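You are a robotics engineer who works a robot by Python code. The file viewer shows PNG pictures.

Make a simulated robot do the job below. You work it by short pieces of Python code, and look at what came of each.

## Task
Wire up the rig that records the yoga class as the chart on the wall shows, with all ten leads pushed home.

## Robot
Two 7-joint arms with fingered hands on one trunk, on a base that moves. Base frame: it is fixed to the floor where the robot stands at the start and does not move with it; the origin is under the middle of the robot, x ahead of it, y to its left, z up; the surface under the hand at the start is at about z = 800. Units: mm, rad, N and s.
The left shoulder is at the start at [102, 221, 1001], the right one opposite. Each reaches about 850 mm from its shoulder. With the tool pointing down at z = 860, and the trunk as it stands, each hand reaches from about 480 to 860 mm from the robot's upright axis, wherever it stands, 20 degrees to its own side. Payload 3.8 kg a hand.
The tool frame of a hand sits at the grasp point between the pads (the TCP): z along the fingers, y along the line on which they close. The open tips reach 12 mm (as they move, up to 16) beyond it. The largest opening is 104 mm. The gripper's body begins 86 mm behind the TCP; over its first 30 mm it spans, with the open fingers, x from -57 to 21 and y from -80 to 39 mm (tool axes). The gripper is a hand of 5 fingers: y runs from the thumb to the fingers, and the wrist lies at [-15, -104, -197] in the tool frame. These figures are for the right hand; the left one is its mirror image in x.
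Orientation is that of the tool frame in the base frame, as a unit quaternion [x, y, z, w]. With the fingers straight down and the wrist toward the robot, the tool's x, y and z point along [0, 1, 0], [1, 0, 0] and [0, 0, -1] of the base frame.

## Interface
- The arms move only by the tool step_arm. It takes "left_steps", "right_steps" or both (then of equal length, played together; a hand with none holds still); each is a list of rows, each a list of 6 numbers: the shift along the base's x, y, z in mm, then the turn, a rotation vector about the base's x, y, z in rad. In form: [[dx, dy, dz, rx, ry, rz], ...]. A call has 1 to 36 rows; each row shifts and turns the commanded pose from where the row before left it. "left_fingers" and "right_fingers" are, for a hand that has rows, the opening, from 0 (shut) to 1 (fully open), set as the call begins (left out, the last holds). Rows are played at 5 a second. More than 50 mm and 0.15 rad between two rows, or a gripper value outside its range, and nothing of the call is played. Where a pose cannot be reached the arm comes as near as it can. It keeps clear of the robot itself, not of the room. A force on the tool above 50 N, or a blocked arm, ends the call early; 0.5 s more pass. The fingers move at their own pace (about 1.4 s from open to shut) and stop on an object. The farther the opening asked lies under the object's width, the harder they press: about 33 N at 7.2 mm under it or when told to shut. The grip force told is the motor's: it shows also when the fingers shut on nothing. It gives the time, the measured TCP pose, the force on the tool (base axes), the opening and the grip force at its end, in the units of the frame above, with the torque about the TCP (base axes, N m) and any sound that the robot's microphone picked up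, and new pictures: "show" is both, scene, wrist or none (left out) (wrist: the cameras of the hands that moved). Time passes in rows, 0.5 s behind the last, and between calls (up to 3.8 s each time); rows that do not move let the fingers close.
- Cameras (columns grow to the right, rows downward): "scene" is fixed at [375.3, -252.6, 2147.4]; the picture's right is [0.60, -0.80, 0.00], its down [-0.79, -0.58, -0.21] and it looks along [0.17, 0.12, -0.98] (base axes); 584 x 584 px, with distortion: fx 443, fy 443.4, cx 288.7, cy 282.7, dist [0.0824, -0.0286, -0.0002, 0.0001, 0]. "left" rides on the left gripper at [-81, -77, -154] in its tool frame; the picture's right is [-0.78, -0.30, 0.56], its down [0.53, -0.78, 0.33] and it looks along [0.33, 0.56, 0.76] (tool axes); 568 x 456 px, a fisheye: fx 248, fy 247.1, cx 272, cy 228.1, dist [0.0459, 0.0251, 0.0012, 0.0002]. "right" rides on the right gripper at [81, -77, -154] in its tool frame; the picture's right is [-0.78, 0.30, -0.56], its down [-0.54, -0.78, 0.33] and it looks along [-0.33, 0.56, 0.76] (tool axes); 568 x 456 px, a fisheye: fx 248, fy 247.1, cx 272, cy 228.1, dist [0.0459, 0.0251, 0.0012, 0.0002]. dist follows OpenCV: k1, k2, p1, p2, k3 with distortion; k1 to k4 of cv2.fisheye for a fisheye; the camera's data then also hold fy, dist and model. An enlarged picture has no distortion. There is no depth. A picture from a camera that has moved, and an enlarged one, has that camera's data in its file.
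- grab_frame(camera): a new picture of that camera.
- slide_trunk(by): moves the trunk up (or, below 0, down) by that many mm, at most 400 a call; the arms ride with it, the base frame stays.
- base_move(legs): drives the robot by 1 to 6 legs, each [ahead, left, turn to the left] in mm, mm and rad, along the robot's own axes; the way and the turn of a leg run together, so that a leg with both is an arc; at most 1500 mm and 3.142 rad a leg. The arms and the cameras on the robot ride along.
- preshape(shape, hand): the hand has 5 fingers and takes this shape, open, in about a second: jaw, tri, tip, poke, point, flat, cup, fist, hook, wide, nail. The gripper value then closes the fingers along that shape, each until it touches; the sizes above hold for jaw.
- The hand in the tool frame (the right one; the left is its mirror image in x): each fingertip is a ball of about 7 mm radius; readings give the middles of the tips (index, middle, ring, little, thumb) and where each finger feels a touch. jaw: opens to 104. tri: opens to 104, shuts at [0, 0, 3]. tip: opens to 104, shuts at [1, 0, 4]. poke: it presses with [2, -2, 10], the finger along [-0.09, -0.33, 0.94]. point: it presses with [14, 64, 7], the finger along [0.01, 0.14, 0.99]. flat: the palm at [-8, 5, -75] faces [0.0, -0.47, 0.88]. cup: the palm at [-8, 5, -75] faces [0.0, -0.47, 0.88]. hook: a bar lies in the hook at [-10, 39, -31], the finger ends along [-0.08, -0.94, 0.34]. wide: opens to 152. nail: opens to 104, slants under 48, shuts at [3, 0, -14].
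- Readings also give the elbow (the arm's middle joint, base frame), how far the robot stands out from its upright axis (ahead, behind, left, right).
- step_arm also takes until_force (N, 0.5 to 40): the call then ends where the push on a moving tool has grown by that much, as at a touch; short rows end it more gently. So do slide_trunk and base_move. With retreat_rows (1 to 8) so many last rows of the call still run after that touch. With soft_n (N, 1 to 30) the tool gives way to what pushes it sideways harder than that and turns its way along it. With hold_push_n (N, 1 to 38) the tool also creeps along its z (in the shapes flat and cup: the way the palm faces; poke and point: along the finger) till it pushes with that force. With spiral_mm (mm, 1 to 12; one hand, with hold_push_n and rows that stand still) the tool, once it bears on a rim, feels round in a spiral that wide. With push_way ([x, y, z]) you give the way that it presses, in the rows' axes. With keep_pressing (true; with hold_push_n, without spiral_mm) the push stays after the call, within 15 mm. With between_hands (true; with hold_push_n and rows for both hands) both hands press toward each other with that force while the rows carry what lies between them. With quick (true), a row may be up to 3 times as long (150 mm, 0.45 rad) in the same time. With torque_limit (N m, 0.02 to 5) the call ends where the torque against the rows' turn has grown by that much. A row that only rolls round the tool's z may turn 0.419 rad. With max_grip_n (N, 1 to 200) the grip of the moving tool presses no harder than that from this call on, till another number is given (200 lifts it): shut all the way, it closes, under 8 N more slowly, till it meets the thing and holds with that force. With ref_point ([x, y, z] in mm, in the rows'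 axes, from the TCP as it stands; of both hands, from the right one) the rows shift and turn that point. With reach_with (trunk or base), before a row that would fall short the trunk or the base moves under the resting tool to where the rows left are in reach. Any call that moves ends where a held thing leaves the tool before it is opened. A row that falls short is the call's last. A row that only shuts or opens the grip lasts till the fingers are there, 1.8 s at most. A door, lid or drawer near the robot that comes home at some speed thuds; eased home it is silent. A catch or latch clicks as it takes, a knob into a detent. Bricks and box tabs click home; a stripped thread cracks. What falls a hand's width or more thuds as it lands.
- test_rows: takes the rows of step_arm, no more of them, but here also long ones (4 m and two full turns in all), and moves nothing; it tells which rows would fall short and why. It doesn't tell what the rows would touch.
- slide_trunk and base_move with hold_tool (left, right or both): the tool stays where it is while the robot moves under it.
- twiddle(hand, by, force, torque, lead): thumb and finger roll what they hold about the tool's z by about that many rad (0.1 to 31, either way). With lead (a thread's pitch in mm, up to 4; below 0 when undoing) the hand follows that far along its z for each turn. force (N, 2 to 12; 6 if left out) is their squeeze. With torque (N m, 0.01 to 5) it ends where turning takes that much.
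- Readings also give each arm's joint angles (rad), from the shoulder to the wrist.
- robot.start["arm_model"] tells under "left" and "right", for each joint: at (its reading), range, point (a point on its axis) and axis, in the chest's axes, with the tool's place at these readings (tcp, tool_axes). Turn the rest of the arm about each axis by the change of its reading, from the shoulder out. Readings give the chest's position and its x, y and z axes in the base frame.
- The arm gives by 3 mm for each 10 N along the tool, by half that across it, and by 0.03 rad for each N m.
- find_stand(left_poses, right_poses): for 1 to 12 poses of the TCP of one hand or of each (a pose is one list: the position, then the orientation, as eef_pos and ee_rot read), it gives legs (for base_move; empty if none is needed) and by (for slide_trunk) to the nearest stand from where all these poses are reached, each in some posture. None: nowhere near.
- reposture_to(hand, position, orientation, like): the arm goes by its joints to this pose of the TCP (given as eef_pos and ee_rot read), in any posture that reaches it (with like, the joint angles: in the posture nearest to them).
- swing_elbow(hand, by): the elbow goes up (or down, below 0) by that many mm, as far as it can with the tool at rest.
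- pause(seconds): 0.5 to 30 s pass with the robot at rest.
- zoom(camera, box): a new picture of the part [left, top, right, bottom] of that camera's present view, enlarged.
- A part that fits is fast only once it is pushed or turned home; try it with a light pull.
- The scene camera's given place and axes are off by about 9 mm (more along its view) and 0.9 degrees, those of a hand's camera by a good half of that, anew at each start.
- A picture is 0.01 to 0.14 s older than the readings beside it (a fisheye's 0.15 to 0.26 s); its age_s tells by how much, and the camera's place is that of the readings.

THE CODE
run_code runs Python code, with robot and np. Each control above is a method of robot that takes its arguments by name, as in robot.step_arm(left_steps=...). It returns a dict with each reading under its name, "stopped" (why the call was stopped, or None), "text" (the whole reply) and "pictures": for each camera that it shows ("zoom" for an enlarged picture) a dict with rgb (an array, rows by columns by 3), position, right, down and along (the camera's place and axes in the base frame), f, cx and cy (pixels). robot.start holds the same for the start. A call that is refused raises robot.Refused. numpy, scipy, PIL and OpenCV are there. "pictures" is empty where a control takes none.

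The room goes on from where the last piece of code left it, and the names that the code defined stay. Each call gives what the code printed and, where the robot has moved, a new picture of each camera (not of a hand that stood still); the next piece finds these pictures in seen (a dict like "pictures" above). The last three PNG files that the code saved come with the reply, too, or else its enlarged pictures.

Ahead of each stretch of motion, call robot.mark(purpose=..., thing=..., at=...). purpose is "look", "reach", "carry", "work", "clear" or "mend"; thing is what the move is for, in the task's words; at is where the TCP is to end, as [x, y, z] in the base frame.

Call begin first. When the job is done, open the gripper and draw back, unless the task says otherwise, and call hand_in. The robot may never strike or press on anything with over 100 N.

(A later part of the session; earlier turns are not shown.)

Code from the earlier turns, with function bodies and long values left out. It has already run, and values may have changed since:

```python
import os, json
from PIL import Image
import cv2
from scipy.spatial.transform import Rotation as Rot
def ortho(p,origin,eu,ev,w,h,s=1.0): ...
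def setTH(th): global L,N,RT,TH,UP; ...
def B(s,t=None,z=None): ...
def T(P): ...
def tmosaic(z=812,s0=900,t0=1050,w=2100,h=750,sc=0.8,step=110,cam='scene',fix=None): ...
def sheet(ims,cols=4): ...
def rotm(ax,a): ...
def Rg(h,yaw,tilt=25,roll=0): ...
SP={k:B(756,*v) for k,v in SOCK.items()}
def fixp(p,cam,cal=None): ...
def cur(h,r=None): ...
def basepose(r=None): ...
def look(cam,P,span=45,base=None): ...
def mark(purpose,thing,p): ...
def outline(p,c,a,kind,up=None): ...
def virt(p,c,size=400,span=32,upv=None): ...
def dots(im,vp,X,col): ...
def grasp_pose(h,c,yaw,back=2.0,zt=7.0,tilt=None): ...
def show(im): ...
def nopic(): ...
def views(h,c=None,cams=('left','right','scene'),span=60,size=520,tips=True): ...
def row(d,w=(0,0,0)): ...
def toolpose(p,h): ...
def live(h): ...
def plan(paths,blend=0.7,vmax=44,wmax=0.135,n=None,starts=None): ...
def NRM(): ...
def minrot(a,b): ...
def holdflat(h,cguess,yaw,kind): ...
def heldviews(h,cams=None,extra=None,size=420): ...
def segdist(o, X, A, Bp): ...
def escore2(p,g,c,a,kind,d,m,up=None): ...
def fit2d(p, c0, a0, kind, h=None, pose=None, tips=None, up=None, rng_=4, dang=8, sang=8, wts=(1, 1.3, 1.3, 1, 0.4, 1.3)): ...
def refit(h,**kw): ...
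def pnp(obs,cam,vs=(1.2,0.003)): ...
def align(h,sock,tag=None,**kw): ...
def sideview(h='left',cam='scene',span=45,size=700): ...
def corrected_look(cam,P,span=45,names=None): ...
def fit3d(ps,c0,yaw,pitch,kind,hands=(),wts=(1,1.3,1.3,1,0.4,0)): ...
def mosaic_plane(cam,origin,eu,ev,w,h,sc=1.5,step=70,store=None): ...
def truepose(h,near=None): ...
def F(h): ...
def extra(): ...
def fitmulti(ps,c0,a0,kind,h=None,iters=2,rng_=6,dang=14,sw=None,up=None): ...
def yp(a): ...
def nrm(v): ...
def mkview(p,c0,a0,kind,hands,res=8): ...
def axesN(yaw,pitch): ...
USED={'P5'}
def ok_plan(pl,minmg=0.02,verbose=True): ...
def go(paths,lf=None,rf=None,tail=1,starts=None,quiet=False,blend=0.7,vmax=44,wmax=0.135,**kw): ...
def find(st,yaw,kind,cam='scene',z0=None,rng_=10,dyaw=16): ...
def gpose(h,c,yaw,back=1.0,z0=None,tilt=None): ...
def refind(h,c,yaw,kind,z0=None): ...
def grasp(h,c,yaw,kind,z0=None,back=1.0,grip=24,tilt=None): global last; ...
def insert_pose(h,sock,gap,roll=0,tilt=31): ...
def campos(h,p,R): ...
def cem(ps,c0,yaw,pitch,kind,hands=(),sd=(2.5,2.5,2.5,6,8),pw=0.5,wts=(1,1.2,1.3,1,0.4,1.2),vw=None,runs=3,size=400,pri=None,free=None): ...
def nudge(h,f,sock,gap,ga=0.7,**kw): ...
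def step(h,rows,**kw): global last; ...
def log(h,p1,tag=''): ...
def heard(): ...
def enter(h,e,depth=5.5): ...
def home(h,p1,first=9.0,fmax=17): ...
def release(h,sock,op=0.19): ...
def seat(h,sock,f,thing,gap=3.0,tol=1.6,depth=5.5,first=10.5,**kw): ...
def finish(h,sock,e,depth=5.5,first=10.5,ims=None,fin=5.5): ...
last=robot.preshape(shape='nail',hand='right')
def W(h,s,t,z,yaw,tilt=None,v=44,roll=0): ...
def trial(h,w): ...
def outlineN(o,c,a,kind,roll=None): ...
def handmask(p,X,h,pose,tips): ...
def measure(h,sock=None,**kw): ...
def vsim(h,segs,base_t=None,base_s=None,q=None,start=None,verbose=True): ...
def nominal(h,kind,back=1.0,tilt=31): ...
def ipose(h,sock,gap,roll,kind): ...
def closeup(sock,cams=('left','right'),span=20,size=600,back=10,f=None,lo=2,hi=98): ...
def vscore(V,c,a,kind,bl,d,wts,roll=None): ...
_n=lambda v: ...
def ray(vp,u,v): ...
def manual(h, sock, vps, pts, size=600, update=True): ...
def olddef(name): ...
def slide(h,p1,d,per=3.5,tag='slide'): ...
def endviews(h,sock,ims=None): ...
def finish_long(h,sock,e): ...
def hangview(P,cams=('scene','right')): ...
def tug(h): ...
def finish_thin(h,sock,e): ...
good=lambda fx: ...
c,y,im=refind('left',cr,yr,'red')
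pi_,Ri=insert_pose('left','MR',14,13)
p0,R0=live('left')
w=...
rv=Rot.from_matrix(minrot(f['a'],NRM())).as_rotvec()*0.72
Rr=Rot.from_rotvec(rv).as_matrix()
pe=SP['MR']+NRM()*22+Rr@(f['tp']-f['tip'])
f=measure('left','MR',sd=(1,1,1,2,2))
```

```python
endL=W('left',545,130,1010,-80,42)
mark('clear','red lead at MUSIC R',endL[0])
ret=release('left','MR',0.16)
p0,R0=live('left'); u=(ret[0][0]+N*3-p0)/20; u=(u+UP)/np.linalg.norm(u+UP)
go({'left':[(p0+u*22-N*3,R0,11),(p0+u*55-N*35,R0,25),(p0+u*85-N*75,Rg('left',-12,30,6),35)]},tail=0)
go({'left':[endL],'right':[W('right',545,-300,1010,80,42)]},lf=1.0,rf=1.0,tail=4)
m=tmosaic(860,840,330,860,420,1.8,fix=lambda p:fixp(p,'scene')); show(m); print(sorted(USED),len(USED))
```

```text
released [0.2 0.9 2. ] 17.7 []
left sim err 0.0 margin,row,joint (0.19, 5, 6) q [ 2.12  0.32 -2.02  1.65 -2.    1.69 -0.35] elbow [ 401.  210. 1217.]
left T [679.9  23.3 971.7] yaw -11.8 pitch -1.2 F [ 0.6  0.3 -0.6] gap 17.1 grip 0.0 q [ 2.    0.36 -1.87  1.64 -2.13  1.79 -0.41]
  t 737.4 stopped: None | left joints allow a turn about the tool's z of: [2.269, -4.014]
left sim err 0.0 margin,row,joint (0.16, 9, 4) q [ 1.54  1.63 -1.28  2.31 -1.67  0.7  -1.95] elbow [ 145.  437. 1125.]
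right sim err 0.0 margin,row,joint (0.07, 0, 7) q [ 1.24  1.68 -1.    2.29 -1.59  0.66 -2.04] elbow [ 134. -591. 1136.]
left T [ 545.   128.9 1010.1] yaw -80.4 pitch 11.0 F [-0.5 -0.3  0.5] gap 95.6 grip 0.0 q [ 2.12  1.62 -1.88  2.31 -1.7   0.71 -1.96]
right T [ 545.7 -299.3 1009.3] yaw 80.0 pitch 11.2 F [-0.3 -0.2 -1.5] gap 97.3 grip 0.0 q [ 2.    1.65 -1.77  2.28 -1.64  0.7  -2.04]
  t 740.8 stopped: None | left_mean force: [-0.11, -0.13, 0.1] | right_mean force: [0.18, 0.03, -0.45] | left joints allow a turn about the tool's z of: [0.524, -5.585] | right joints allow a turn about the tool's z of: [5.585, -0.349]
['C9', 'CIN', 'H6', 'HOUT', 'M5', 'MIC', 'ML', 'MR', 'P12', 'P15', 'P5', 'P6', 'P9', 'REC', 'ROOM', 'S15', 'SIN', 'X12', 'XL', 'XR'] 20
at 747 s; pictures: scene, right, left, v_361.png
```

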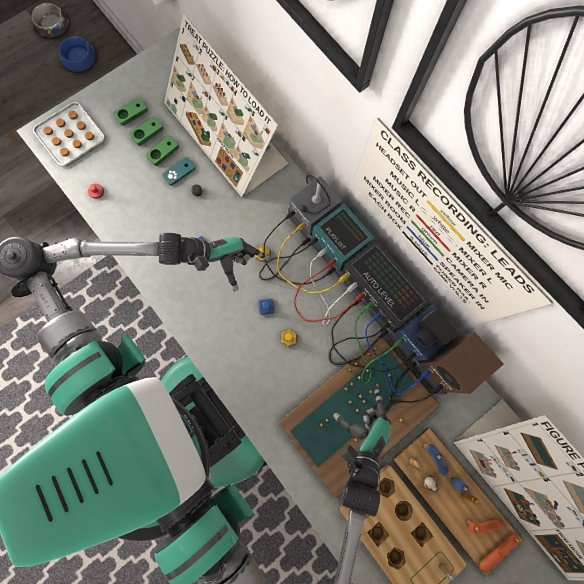

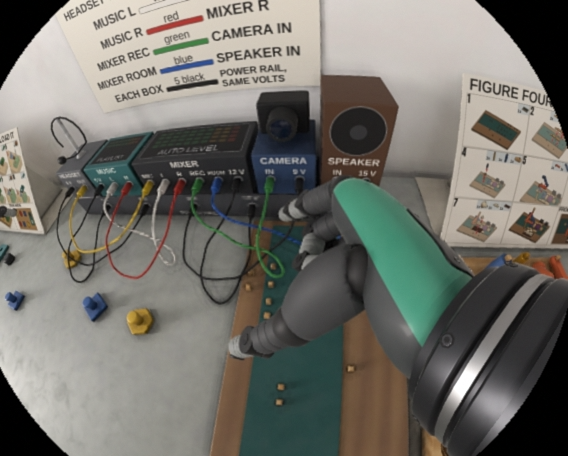

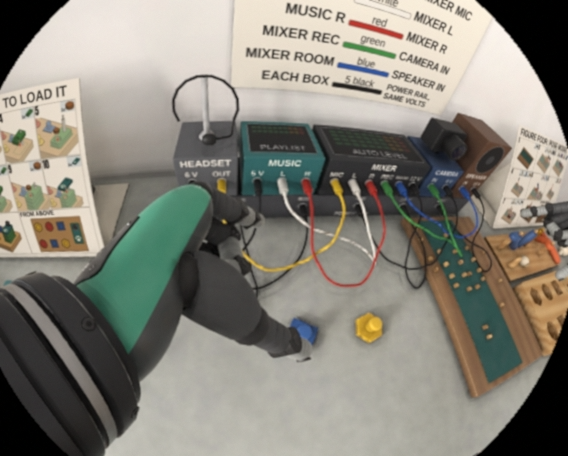

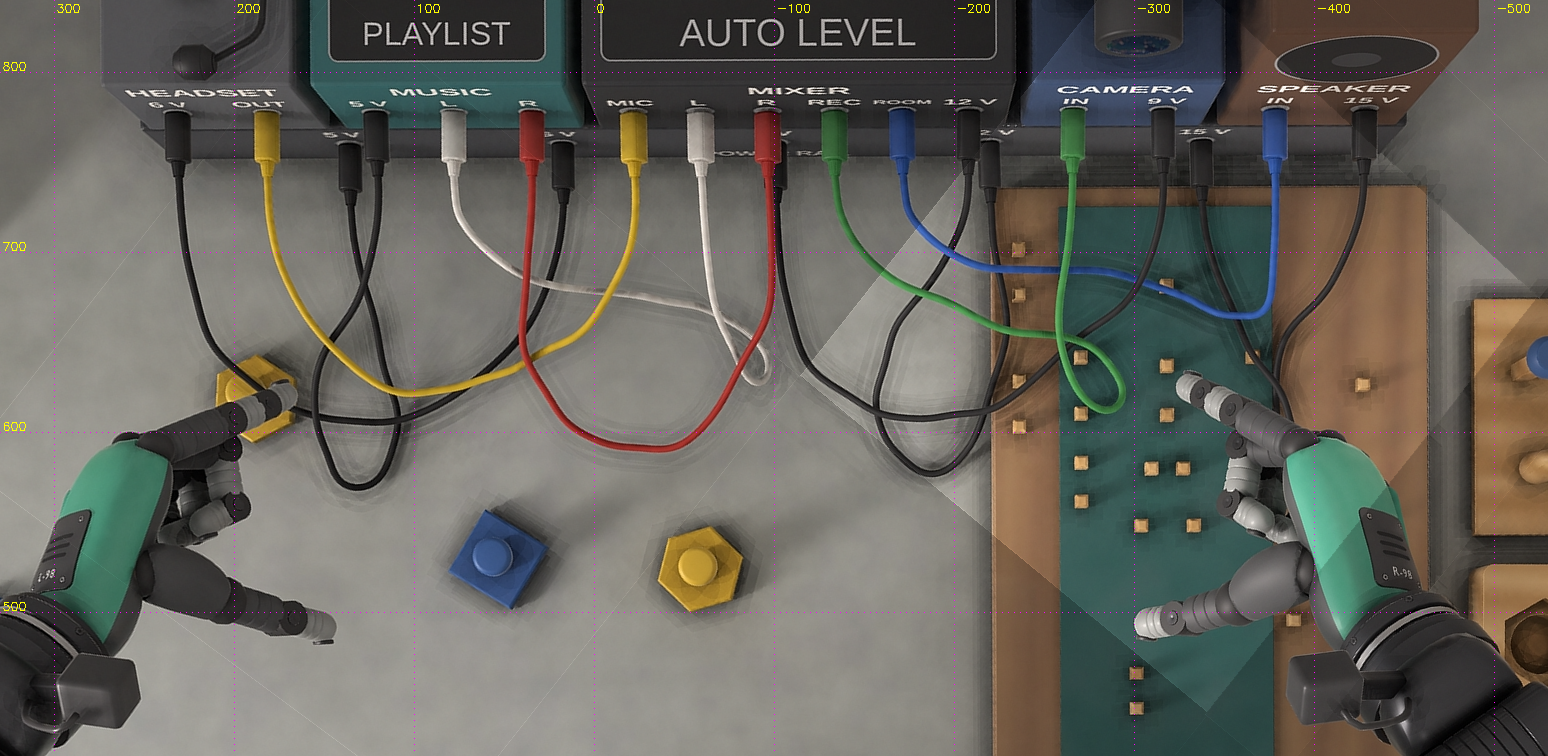

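```python
ims=[]
order=['H6','HOUT','M5','ML','MR','MIC','XL','XR','REC','ROOM','X12','CIN','C9','SIN','S15','P5','P6','P9','P12','P15']
for k in order:
    P=SP[k]-N*10; cam='scene' if k!='P9' else 'right'; p=look(cam,P,span=30); im,vp=virt(p,P,290,26,upv=N); im=(255*(im/255.)**0.6).astype('uint8')
    dots(im,vp,[SP[k]-NRM()*27+L*x for x in(-10,-8,8,10)],(255,0,255)); cv2.putText(im,k,(4,280),0,0.7,(255,255,0),2); ims.append(im)
show(sheet(ims,5))
Image.fromarray(robot.zoom(camera='scene',box=[350,110,560,320])['pictures']['zoom']['rgb']).save('chart.png')
a=robot.start['pictures']['scene']['rgb']; b=robot.grab_frame(camera='scene')['pictures']['scene']['rgb']
d=np.abs(cv2.GaussianBlur(a,(0,0),0.8).astype(int)-cv2.GaussianBlur(b,(0,0),0.8)).max(2)
Image.fromarray(np.concatenate([a,b,np.repeat(np.clip(d*3,0,255).astype('uint8')[...,None],3,2)],1)).save('diff.png')
```

```text
at 752 s; pictures: v_362.png, chart.png, diff.png
```

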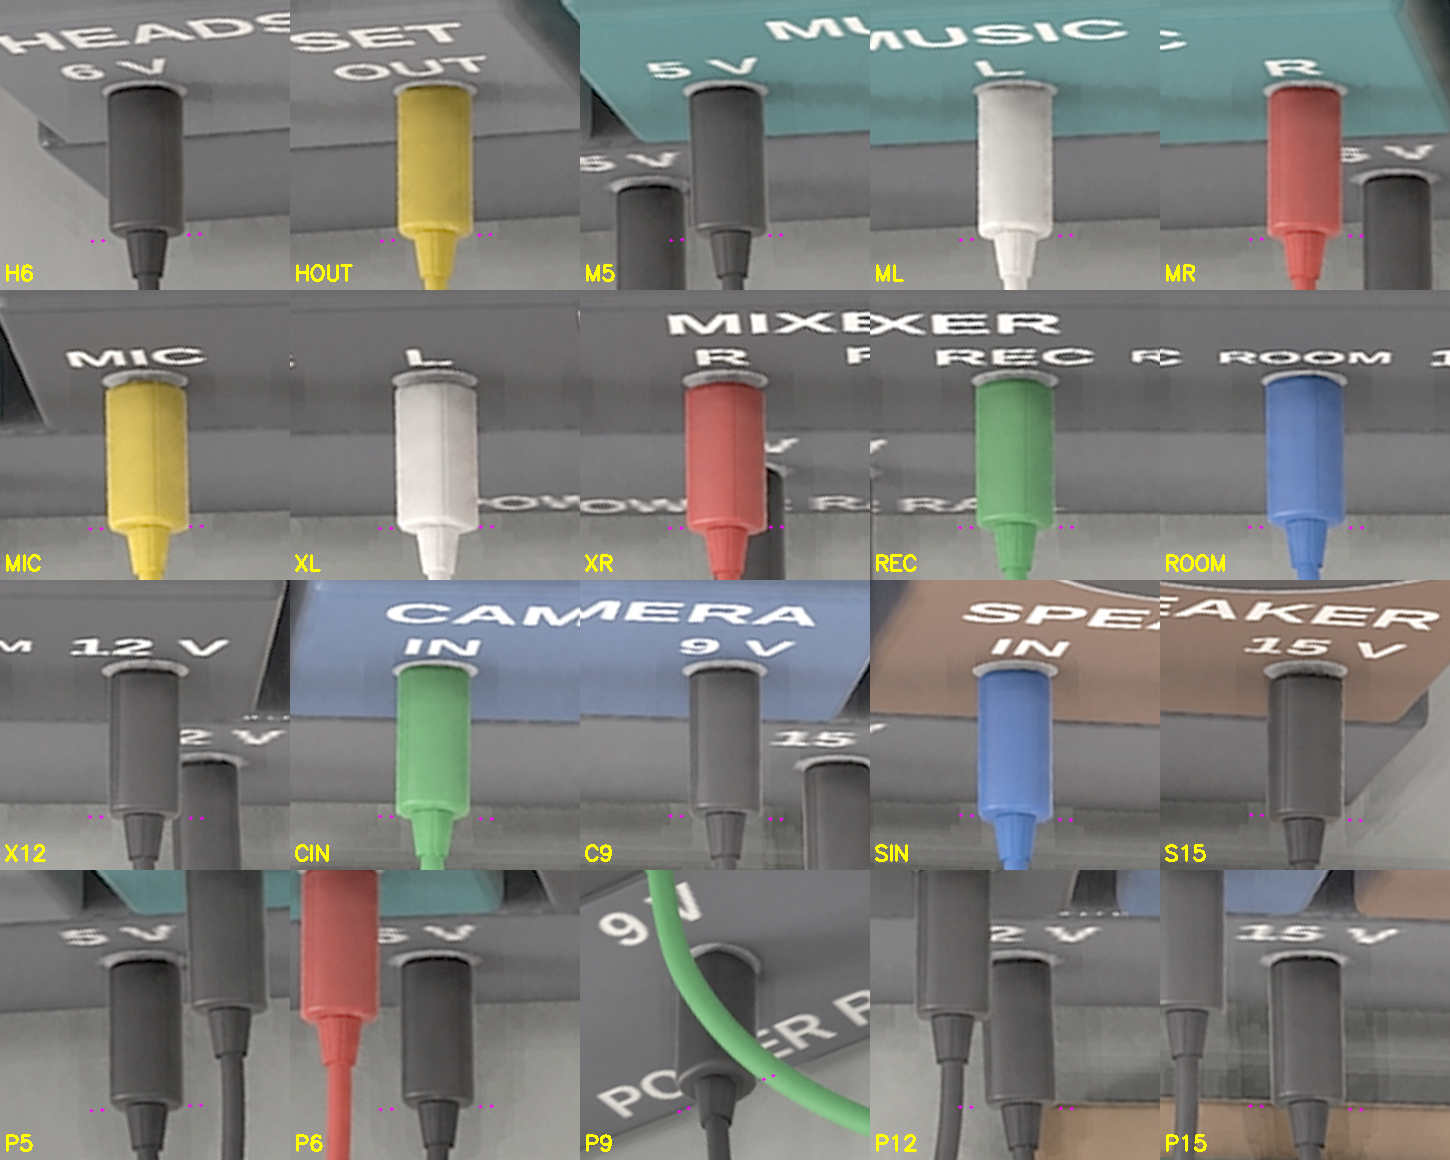

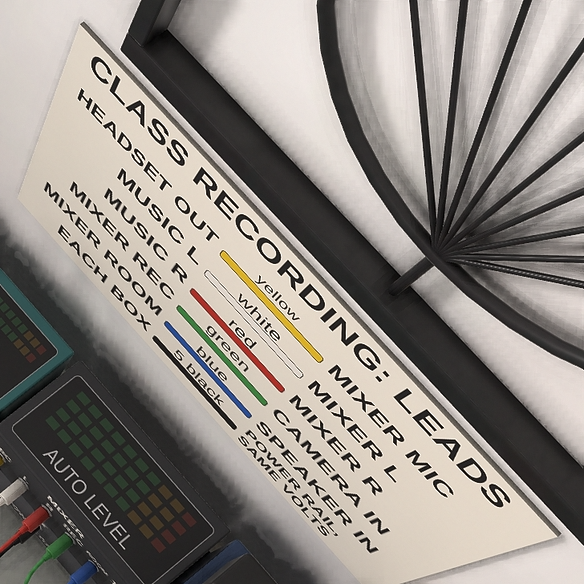

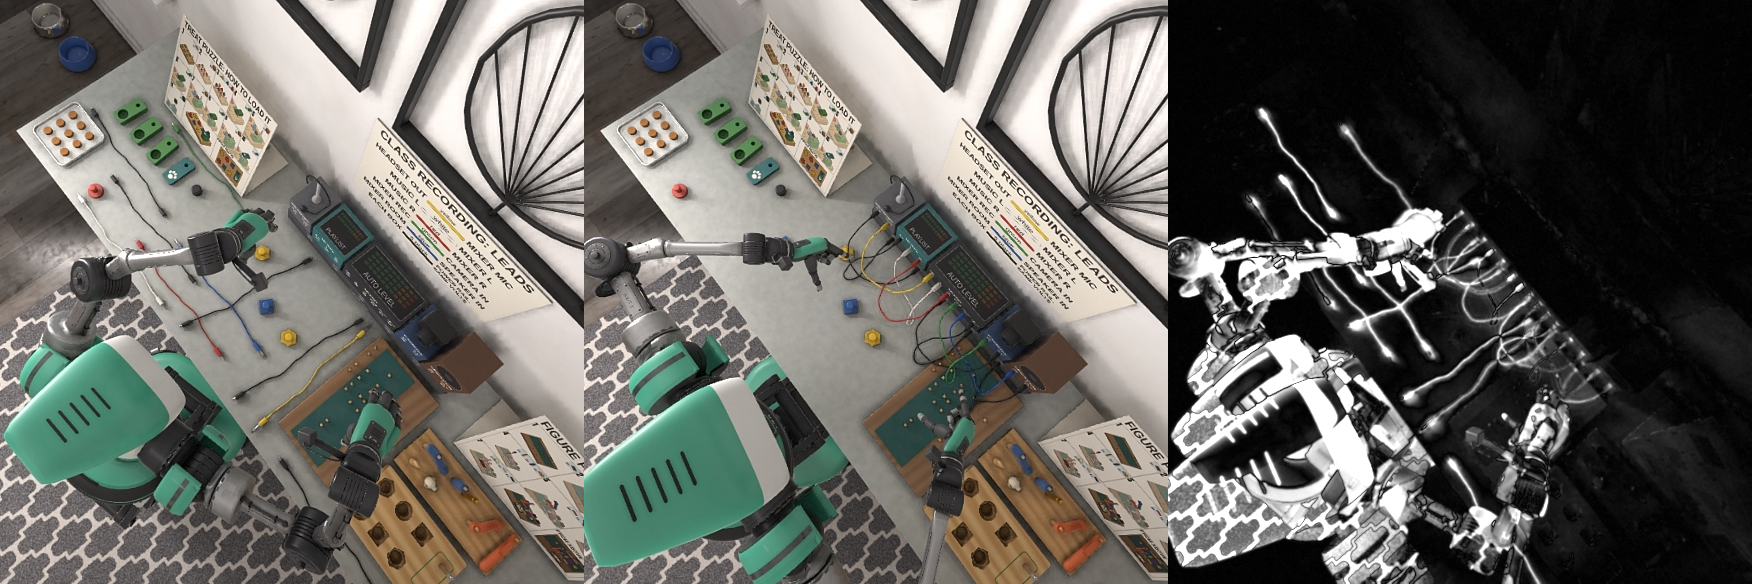

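```python
def standoff(k,cam='scene'):
    P=SP[k]-N*13; p=look(cam,P,span=30); res=12; W_,H_=22*res,44*res
    im,ok=ortho(p,SP[k]+NRM()*6+L*11,-L,-NRM(),W_,H_,res); g=cv2.GaussianBlur(im.astype(np.float32),(0,0),1.5)
    cols=np.r_[int(5.3*res):int(6.6*res),int(15.4*res):int(16.7*res)]
    pr=np.linalg.norm(np.gradient(np.sqrt(g[:,cols]),axis=0),axis=2).mean(1); a,b=int(31*res),int(36.5*res); i=a+pr[a:b].argmax()
    w=pr[i-4:i+5]; return (np.arange(i-4,i+5)@w/w.sum())/res-6,im
SO={};ims=[]
for k in order:
    SO[k],im=standoff(k); im=(255*(im/255.)**0.6).astype('uint8'); cv2.line(im,(0,int((SO[k]+6)*12)),(30,int((SO[k]+6)*12)),(255,0,255),1); cv2.line(im,(230,33*12),(264,33*12),(0,255,0),1); cv2.putText(im,k,(4,520),0,0.8,(255,255,0),2); ims.append(im[30:])
print({k:round(v,2) for k,v in SO.items()}); show(cv2.resize(sheet(ims,10),None,fx=0.62,fy=0.62,interpolation=cv2.INTER_AREA))
```

```text
{'H6': np.float64(27.17), 'HOUT': np.float64(26.76), 'M5': np.float64(25.16), 'ML': np.float64(27.16), 'MR': np.float64(24.96), 'MIC': np.float64(27.67), 'XL': np.float64(27.84), 'XR': np.float64(28.33), 'REC': np.float64(25.61), 'ROOM': np.float64(24.99), 'X12': np.float64(27.35), 'CIN': np.float64(27.31), 'C9': np.float64(25.34), 'SIN': np.float64(27.83), 'S15': np.float64(26.44), 'P5': np.float64(25.17), 'P6': np.float64(27.16), 'P9': np.float64(27.17), 'P12': np.float64(26.24), 'P15': np.float64(25.06)}
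at 756 s; pictures: v_363.png
```

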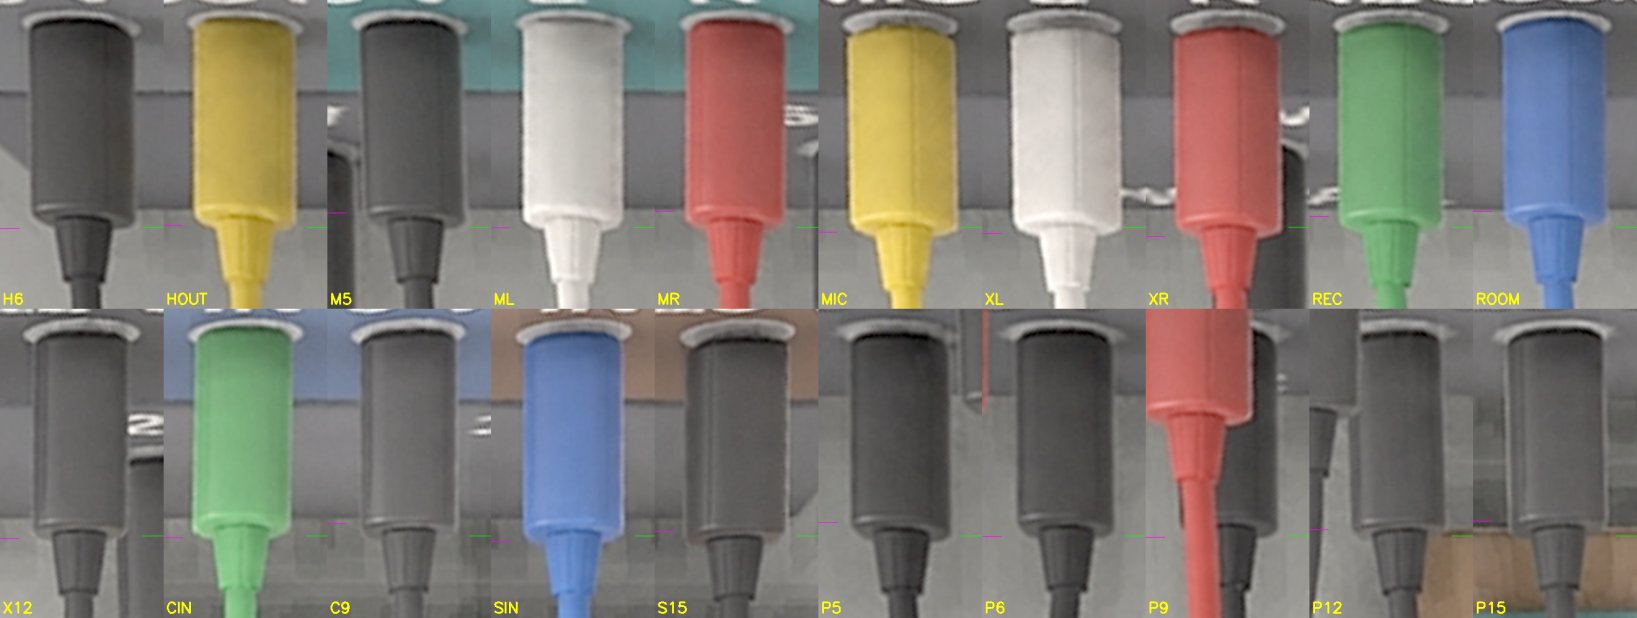

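```python
mark('work','yellow plug at MIXER MIC, press fully home',SP['MIC']-N*35+UP*12)
last=robot.preshape(shape='poke',hand='left'); print(last['left_fingertips'],last['left_finger_gap'])
def Rpoke(h,dip=55,spin=0):
    sx=1 if h=='right' else -1; ft=np.array([-0.09*sx,-0.33,0.94]); ft/=np.linalg.norm(ft)
    yt=np.array([0,1.,0]); yt-=ft*(yt@ft); yt/=np.linalg.norm(yt); A=np.array([np.cross(yt,ft),yt,ft]).T
    d=np.radians(dip); fw=NRM()*np.cos(d)-UP*np.sin(d); yw=NRM()*np.sin(d)+UP*np.cos(d); Bm=np.array([np.cross(yw,fw),yw,fw]).T
    return rotm(fw,np.radians(spin))@Bm@A.T
def ppose(h,sock,back=0,up=0,dip=55,spin=0,ball=None):
    R=Rpoke(h,dip,spin); b=np.array(last[h+'_fingertips'][0]) if ball is None else ball
    return SP[sock]-NRM()*(27+5.6+back)+UP*(11.2+up)-R@b,R
for spin in(-25,0,25):
    p,R=ppose('left','XL',spin=spin); print(spin,'wrist',T(p+R@np.array([15,-104,-197.])).round(),'cam',campos('left',p,R).round(),'tips',[T(p+R@np.array(v)).round() for v in last['left_fingertips']])
    trial('left',[ppose('left','MIC',25,25,spin=spin),ppose('left','MIC',-8,0,spin=spin),ppose('left','XR',-8,0,spin=spin)])
pp=cur('left')[0]; ims=[]
for cam in('right','scene','left'):
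    p=look(cam,pp,span=90)
    if p is not None: ims.append((255*(virt(p,pp,480,90,upv=UP if cam=='right' else N)[0]/255.)**0.7).astype('uint8'))
show(sheet(ims,3))
```

```text
[[-1.7, 4.8, 4.5], [9.3, -3.3, -46.0], [25.0, -7.5, -49.1], [38.7, -8.3, -56.2], [-10.6, -0.1, -36.2]] 0.0
-25 wrist [ 511. -101.  940.] cam [ 573. -185.  966.] tips [array([735., -62., 912.]), array([687., -58., 931.]), array([678., -45., 925.]), array([668., -33., 925.]), array([702., -74., 934.])]
left sim err 83.2 margin,row,joint (0.0, 6, 5) q [ 1.83 -0.04 -2.26  1.39 -2.86  1.59 -0.61] elbow [ 422.  110. 1130.]
    14 every row is in reach | left fingertips at the last pose, as now bent (base frame): [[689.0, -287.0, 908.0], [646.0, -269.0, 930.0],
0 wrist [510. -27. 939.] cam [ 538. -130.  942.] tips [array([735., -62., 912.]), array([690., -46., 934.]), array([686., -30., 931.]), array([681., -16., 934.]), array([699., -67., 932.])]
left sim err 210.3 margin,row,joint (0.0, 6, 5) q [ 2.11 -0.11 -2.57  1.59 -2.86  1.31 -0.44] elbow [ 408.   96. 1204.]
    14 left hand would fall short: row 6, 7, 8, 9, 10, 11, 12 (row 6: joint 5 at its end (1 is at the shoulder); short by 16.0 mm and 0.0
25 wrist [535.  41. 957.] cam [525. -63. 933.] tips [array([735., -62., 912.]), array([698., -38., 939.]), array([700., -21., 940.]), array([700.,  -7., 947.]), array([698., -59., 932.])]
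left sim err 135.5 margin,row,joint (0.0, 7, 5) q [ 0.56  0.09 -0.48  1.66 -2.86  0.44 -3.  ] elbow [266. 158. 863.]
    15 left hand would fall short: row 11, 12, 13, 14 (row 11: joint 5, 7 at its end (1 is at the shoulder); short by 28.0 mm and 0.105 r
at 759 s; pictures: scene, left, v_364.png
```

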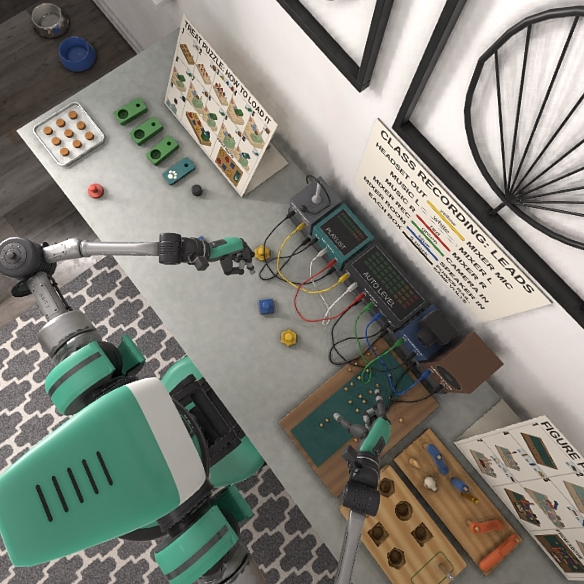

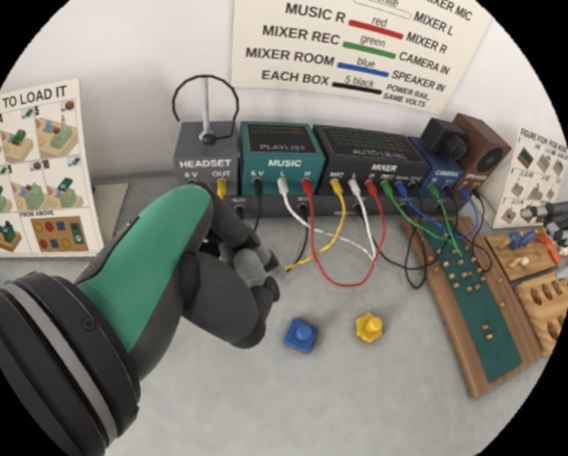

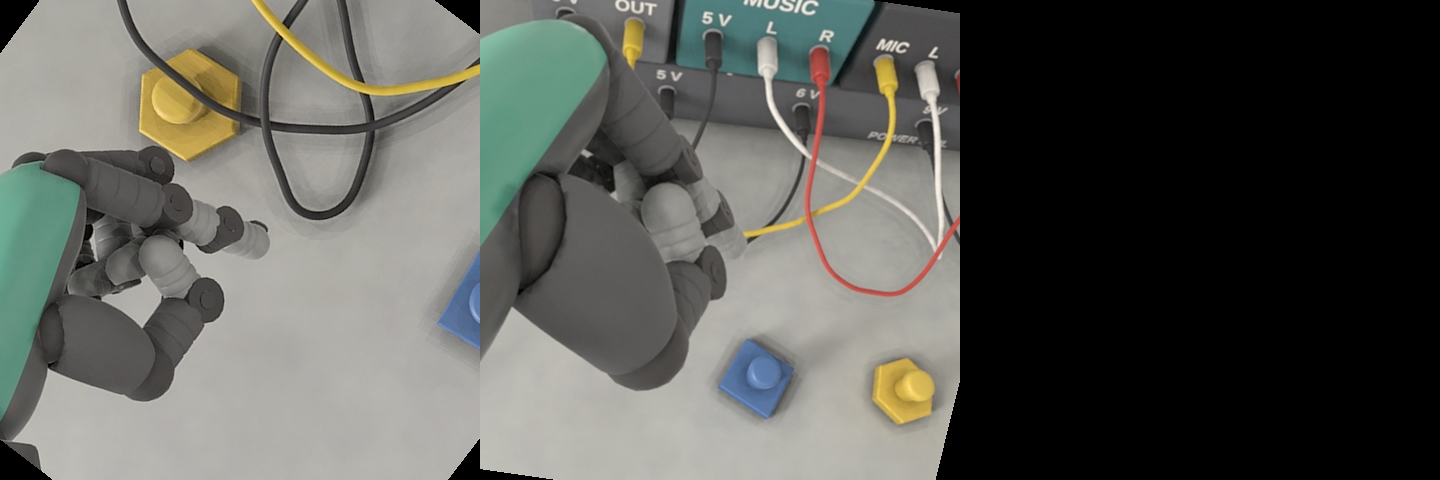

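```python
KN={'thumb':[(-9,-22,-27),(-5,-46,-55)],'mid':[(9,3,-32),(10,30,-32)],'ring':[(26,0,-35),(27,26,-36)],'lit':[(42,0,-44),(44,22,-46)]}
(s0,t0),_=basepose()
for spin in(-35,-50):
    p,R=ppose('left','XL',spin=spin); print(spin,'wrist',T(p+R@np.array([15,-104,-197.])).round(),'cam',campos('left',p,R).round(),{k:[T(p+R@np.array(x,float)).round().tolist() for x in v] for k,v in KN.items()})
    for bt in(-170,):
        d=B(72-s0,bt-t0,0)
        w=[ppose('left','MIC',30,30,spin=spin),ppose('left','MIC',-8,0,spin=spin),ppose('left','XR',-8,0,spin=spin)]
        vsim('left',[('press',w)],bt,72); trial('left',[(a-d,b) for a,b in w])
        bl=np.array(last['left_fingertips'][0])*[-1,1,1]
        w=[ppose('right','S15',30,30,spin=-spin,ball=bl),ppose('right','S15',-8,0,spin=-spin,ball=bl)]
        vsim('right',[('press',w)],bt,72); print('   right cam',campos('right',*w[1]).round())
```

```text
-35 wrist [ 518. -130.  945.] cam [ 591. -201.  979.] {'thumb': [[701.0, -86.0, 914.0], [666.0, -99.0, 911.0]], 'mid': [[701.0, -58.0, 927.0], [712.0, -42.0, 946.0]], 'ring': [[690.0, -46.0, 921.0], [700.0, -31.0, 939.0]], 'lit': [[676.0, -34.0, 920.0], [684.0, -20.0, 936.0]]}
press    14 left sim err 94.5 margin,row,joint (0.0, 6, 5) q [ 1.88  0.14 -2.29  1.53 -2.82  1.64 -0.48] elbow [ 419.   70. 1145.]
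          sh-wrist 291..489
left sim err 94.2 margin,row,joint (0.0, 6, 5) q [ 1.88  0.14 -2.29  1.53 -2.82  1.64 -0.48] elbow [ 422.  163. 1145.]
    14 every row is in reach | left fingertips at the last pose, as now bent (base frame): [[716.0, -199.0, 908.0], [672.0, -185.0, 930.0],
press    13 right sim err 181.2 margin,row,joint (0.0, 7, 5) q [ 2.11  0.46 -2.57  1.77 -2.86  1.43 -0.26] elbow [ 385. -506. 1198.]
          sh-wrist 301..440
   right cam [ 600. -281.  979.]
-50 wrist [ 537. -168.  958.] cam [ 623. -216. 1001.] {'thumb': [[707.0, -92.0, 918.0], [675.0, -112.0, 918.0]], 'mid': [[700.0, -63.0, 927.0], [708.0, -43.0, 943.0]], 'ring': [[688.0, -55.0, 919.0], [694.0, -35.0, 935.0]], 'lit': [[672.0, -46.0, 916.0], [676.0, -29.0, 930.0]]}
press    15 left sim err 38.1 margin,row,joint (0.0, 7, 5) q [ 1.84  0.05 -2.22  1.37 -2.62  1.73 -0.41] elbow [ 420.   42. 1134.]
          sh-wrist 288..518
left sim err 37.8 margin,row,joint (0.0, 7, 5) q [ 1.84  0.05 -2.22  1.37 -2.62  1.73 -0.41] elbow [ 423.  134. 1134.]
    15 every row is in reach | left fingertips at the last pose, as now bent (base frame): [[716.0, -200.0, 909.0], [671.0, -193.0, 931.0],
press    13 right sim err 94.7 margin,row,joint (0.0, 7, 5) q [ 1.94  0.54 -2.34  1.69 -2.86  1.57 -0.37] elbow [ 387. -521. 1156.]
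          sh-wrist 297..458
   right cam [ 631. -265. 1001.]
at 762 s; pictures: scene
```

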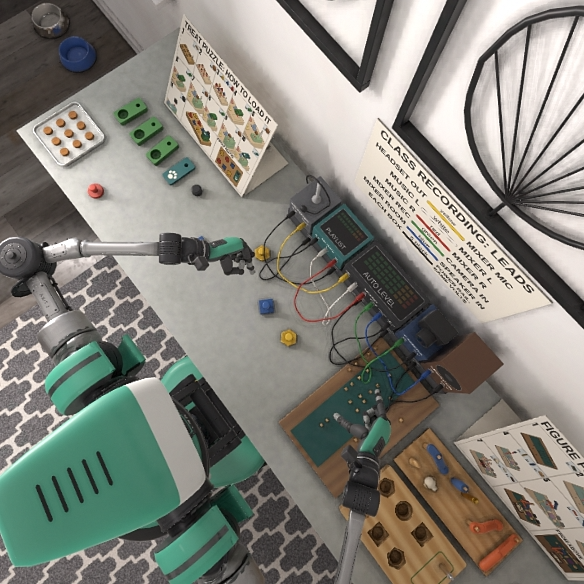

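```python
import inspect
ims=[]
for k in ['ML','MR','MIC','XL','XR','REC','ROOM','C9','S15']:
    v,im=standoff(k); im=im.copy()
    y=int((27+6)*12); cv2.line(im,(0,y),(40,y),(0,255,0),1); cv2.line(im,(im.shape[1]-40,y),(im.shape[1],y),(0,255,0),1)
    cv2.putText(im,k,(5,25),cv2.FONT_HERSHEY_SIMPLEX,0.8,(255,255,0),2)
    ims.append(im)
show(sheet(ims,9))
show(robot.grab_frame(camera='scene')['pictures']['scene']['rgb'])
```

```text
at 765 s; pictures: v_366.png
```

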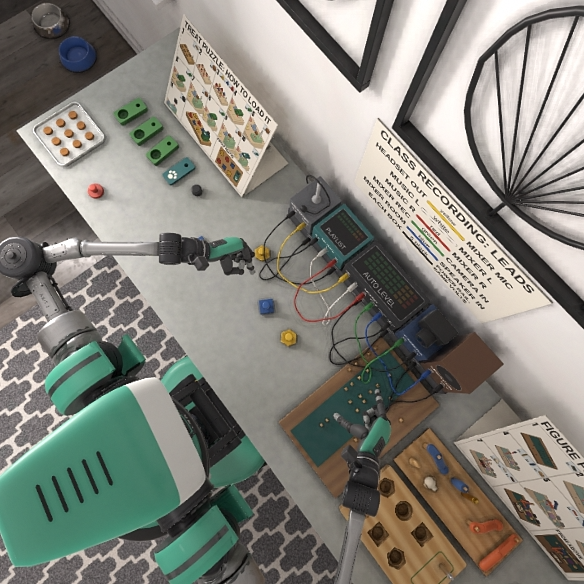

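```python
show(sheet(ims,9))
```

```text
at 765 s; pictures: none, as the robot has not moved
```

```python
from PIL import Image
S=np.concatenate(ims,1); print(S.shape)
Image.fromarray(S.astype('uint8')).save('standoffs.png')
```

```text
(528, 2376, 3)
at 765 s; pictures: none, as the robot has not moved
```

```python
show(sheet(ims,5)); print(os.getcwd(), [f for f in os.listdir('.') if f.endswith('.png')])
```

```text
/workdir/runs/start0 ['l1.png', 's3.png', 'r1.png', 'm2.png', 'l2.png', 'a.png', 'c.png', 's2.png', 'n.png', 'm4.png', 's1.png', 'm1.png', 'l0.png', 'diff.png', 'chart.png', 'v_368.png', 'r2.png', 'm3.png', 'r0.png', 'zl.png', 'zs.png', 'rb.png', 'standoffs.png', 'sb.png', 'm.png', 'b.png']
at 765 s; pictures: v_368.png
```

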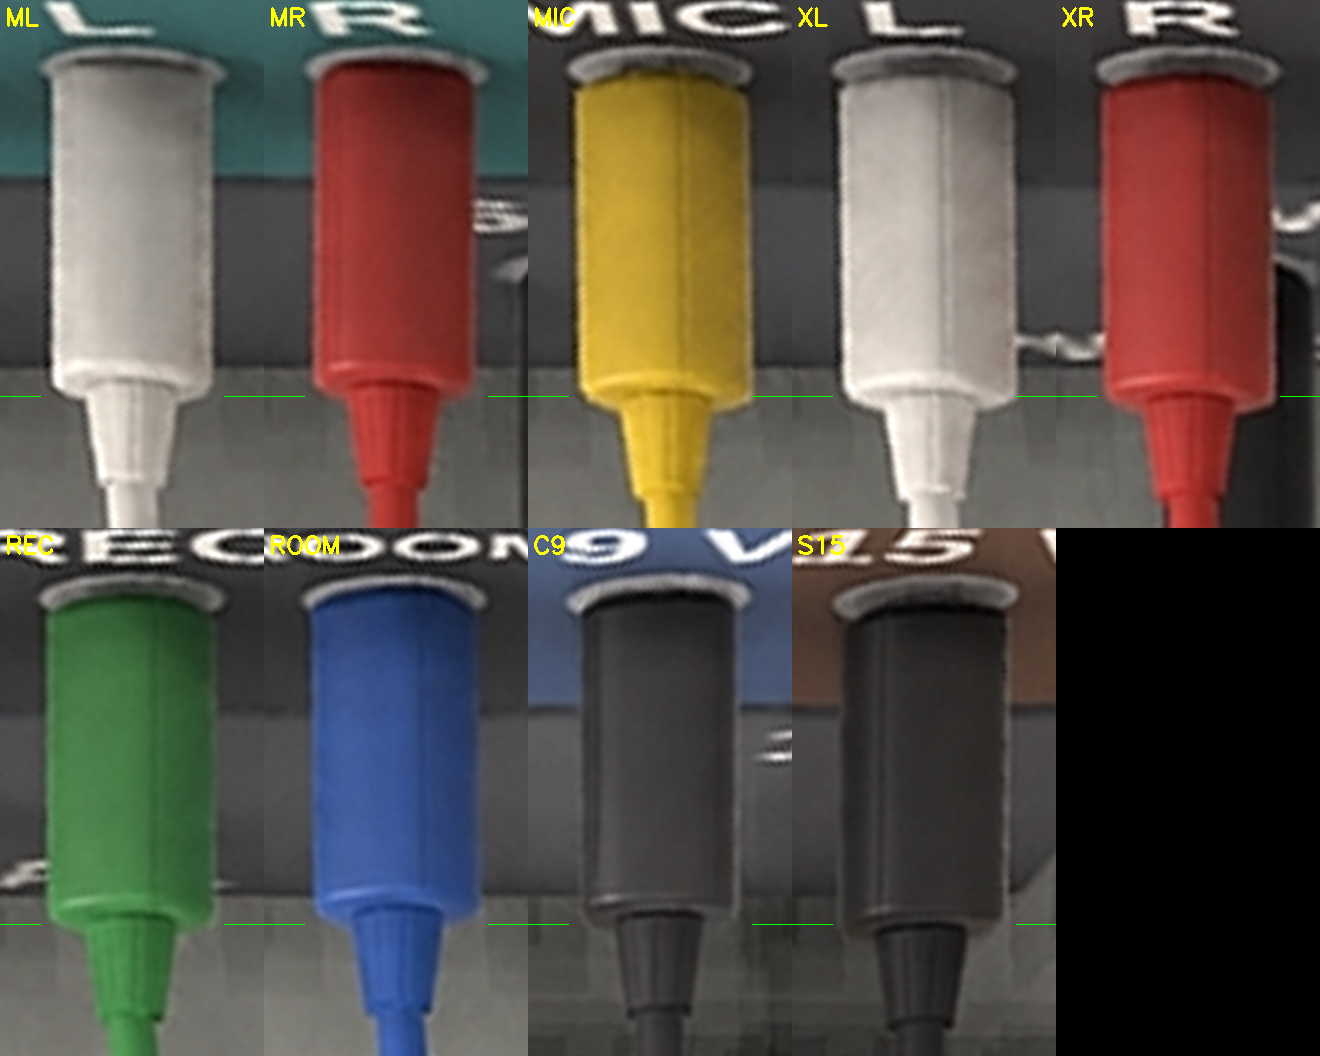

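```python
bl=np.array([-1.7,4.8,4.5]); br=bl*[-1,1,1]
print(basepose())
for bt in (-77,-120,-170):
  for sp in (-35,-50):
    print('--- left base_t',bt,'spin',sp)
    segs=[('MIC',[ppose('left','MIC',45,60,55,sp,bl),ppose('left','MIC',8,6,55,sp,bl)]),('XR',[ppose('left','XR',0,0,55,sp,bl)])]
    vsim('left',segs,base_t=bt)
for bt in (-77,-120,-170,-220):
  for sp in (35,50,65):
    print('--- right base_t',bt,'spin',sp)
    segs=[('S15',[ppose('right','S15',45,60,55,sp,br),ppose('right','S15',0,0,55,sp,br)])]
    vsim('right',segs,base_t=bt)
```

```text
(array([ 75.32, -77.15]), np.float64(-0.0004725877128165523))
--- left base_t -77 spin -35
MIC      13 left sim err 37.8 margin,row,joint (0.0, 6, 5) q [ 1.9   0.1  -2.27  1.57 -2.78  1.7  -0.48] elbow [ 423.  152. 1149.]
          sh-wrist 283..481
XR       5 left sim err 0.0 margin,row,joint (0.09, 0, 5) q [ 1.81 -0.11 -2.23  1.3  -2.73  1.68 -0.55] elbow [ 418.   89. 1124.]
          sh-wrist 481..529
--- left base_t -77 spin -50
MIC      14 left sim err 5.4 margin,row,joint (0.0, 7, 5) q [ 1.87 -0.   -2.23  1.41 -2.57  1.78 -0.38] elbow [ 422.  120. 1143.]
          sh-wrist 281..512
XR       5 left sim err 0.0 margin,row,joint (0.17, 5, 2) q [ 1.76 -0.23 -2.18  1.08 -2.56  1.75 -0.48] elbow [ 410.   56. 1111.]
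          sh-wrist 512..562
--- left base_t -120 spin -35
MIC      13 left sim err 56.6 margin,row,joint (0.0, 6, 5) q [ 1.92  0.22 -2.31  1.67 -2.84  1.69 -0.46] elbow [ 419.  145. 1156.]
          sh-wrist 284..461
XR       5 left sim err 0.0 margin,row,joint (0.03, 0, 5) q [ 1.85  0.01 -2.26  1.44 -2.76  1.68 -0.5 ] elbow [ 423.   81. 1137.]
          sh-wrist 461..505
--- left base_t -120 spin -50
MIC      14 left sim err 11.3 margin,row,joint (0.0, 7, 5) q [ 1.9   0.12 -2.24  1.53 -2.62  1.77 -0.36] elbow [ 422.  115. 1150.]
          sh-wrist 282..490
XR       5 left sim err 0.0 margin,row,joint (0.24, 0, 6) q [ 1.82 -0.1  -2.22  1.26 -2.55  1.75 -0.42] elbow [ 419.   48. 1129.]
          sh-wrist 490..536
--- left base_t -170 spin -35
MIC      13 left sim err 72.2 margin,row,joint (0.0, 6, 5) q [ 2.    0.32 -2.41  1.76 -2.86  1.63 -0.39] elbow [ 410.  124. 1174.]
          sh-wrist 285..442
XR       5 left sim err 0.5 margin,row,joint (0.0, 0, 5) q [ 1.9   0.14 -2.31  1.57 -2.8   1.67 -0.46] elbow [ 422.   71. 1149.]
          sh-wrist 442..480
--- left base_t -170 spin -50
MIC      14 left sim err 29.1 margin,row,joint (0.0, 7, 5) q [ 1.91  0.28 -2.25  1.64 -2.71  1.75 -0.36] elbow [ 416.  111. 1153.]
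          sh-wrist 283..468
XR       5 left sim err 0.0 margin,row,joint (0.18, 0, 5) q [ 1.88  0.04 -2.26  1.42 -2.58  1.74 -0.37] elbow [ 423.   40. 1144.]
          sh-wrist 468..509
--- right base_t -77 spin 35
S15      13 right sim err 266.7 margin,row,joint (0.0, 7, 5) q [ 2.17  0.73 -2.57  1.83 -2.86  1.31 -0.27] elbow [ 348. -479. 1196.]
          sh-wrist 304..426
--- right base_t -77 spin 50
S15      14 right sim err 141.2 margin,row,joint (0.0, 8, 5) q [ 2.12  0.67 -2.57  1.76 -2.86  1.42 -0.25] elbow [ 361. -466. 1187.]
          sh-wrist 299..441
--- right base_t -77 spin 65
S15      15 right sim err 56.9 margin,row,joint (0.0, 9, 5) q [ 1.85  0.77 -2.14  1.68 -2.86  1.58 -0.41] elbow [ 356. -484. 1131.]
          sh-wrist 296..459
--- right base_t -120 spin 35
S15      13 right sim err 215.1 margin,row,joint (0.0, 7, 5) q [ 2.16  0.61 -2.57  1.83 -2.86  1.38 -0.26] elbow [ 367. -493. 1201.]
          sh-wrist 298..425
--- right base_t -120 spin 50
S15      14 right sim err 111.9 margin,row,joint (0.0, 7, 5) q [ 2.06  0.61 -2.51  1.76 -2.86  1.5  -0.28] elbow [ 374. -492. 1179.]
          sh-wrist 294..441
--- right base_t -120 spin 65
S15      15 right sim err 36.9 margin,row,joint (0.0, 8, 5) q [ 1.81  0.68 -2.1   1.66 -2.84  1.66 -0.41] elbow [ 373. -504. 1126.]
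          sh-wrist 292..462
--- right base_t -170 spin 35
S15      13 right sim err 162.9 margin,row,joint (0.0, 7, 5) q [ 2.13  0.48 -2.57  1.81 -2.86  1.46 -0.26] elbow [ 386. -510. 1200.]
          sh-wrist 294..429
--- right base_t -170 spin 50
S15      14 right sim err 78.8 margin,row,joint (0.0, 7, 5) q [ 1.96  0.55 -2.35  1.73 -2.86  1.6  -0.35] elbow [ 388. -525. 1159.]
          sh-wrist 290..447
--- right base_t -170 spin 65
S15      15 right sim err 25.8 margin,row,joint (0.0, 8, 5) q [ 1.84  0.53 -2.13  1.62 -2.73  1.72 -0.36] elbow [ 395. -515. 1133.]
          sh-wrist 289..471
--- right base_t -220 spin 35
S15      13 right sim err 128.9 margin,row,joint (0.0, 6, 5) q [ 2.09  0.36 -2.57  1.78 -2.86  1.52 -0.27] elbow [ 400. -528. 1194.]
          sh-wrist 290..438
--- right base_t -220 spin 50
S15      14 right sim err 59.1 margin,row,joint (0.0, 7, 5) q [ 1.89  0.45 -2.26  1.68 -2.83  1.68 -0.39] elbow [ 403. -546. 1146.]
          sh-wrist 287..458
--- right base_t -220 spin 65
S15      15 right sim err 10.6 margin,row,joint (0.0, 8, 5) q [ 1.87  0.36 -2.18  1.55 -2.61  1.75 -0.3 ] elbow [ 411. -521. 1142.]
          sh-wrist 286..485
at 765 s; pictures: none, as the robot has not moved
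```

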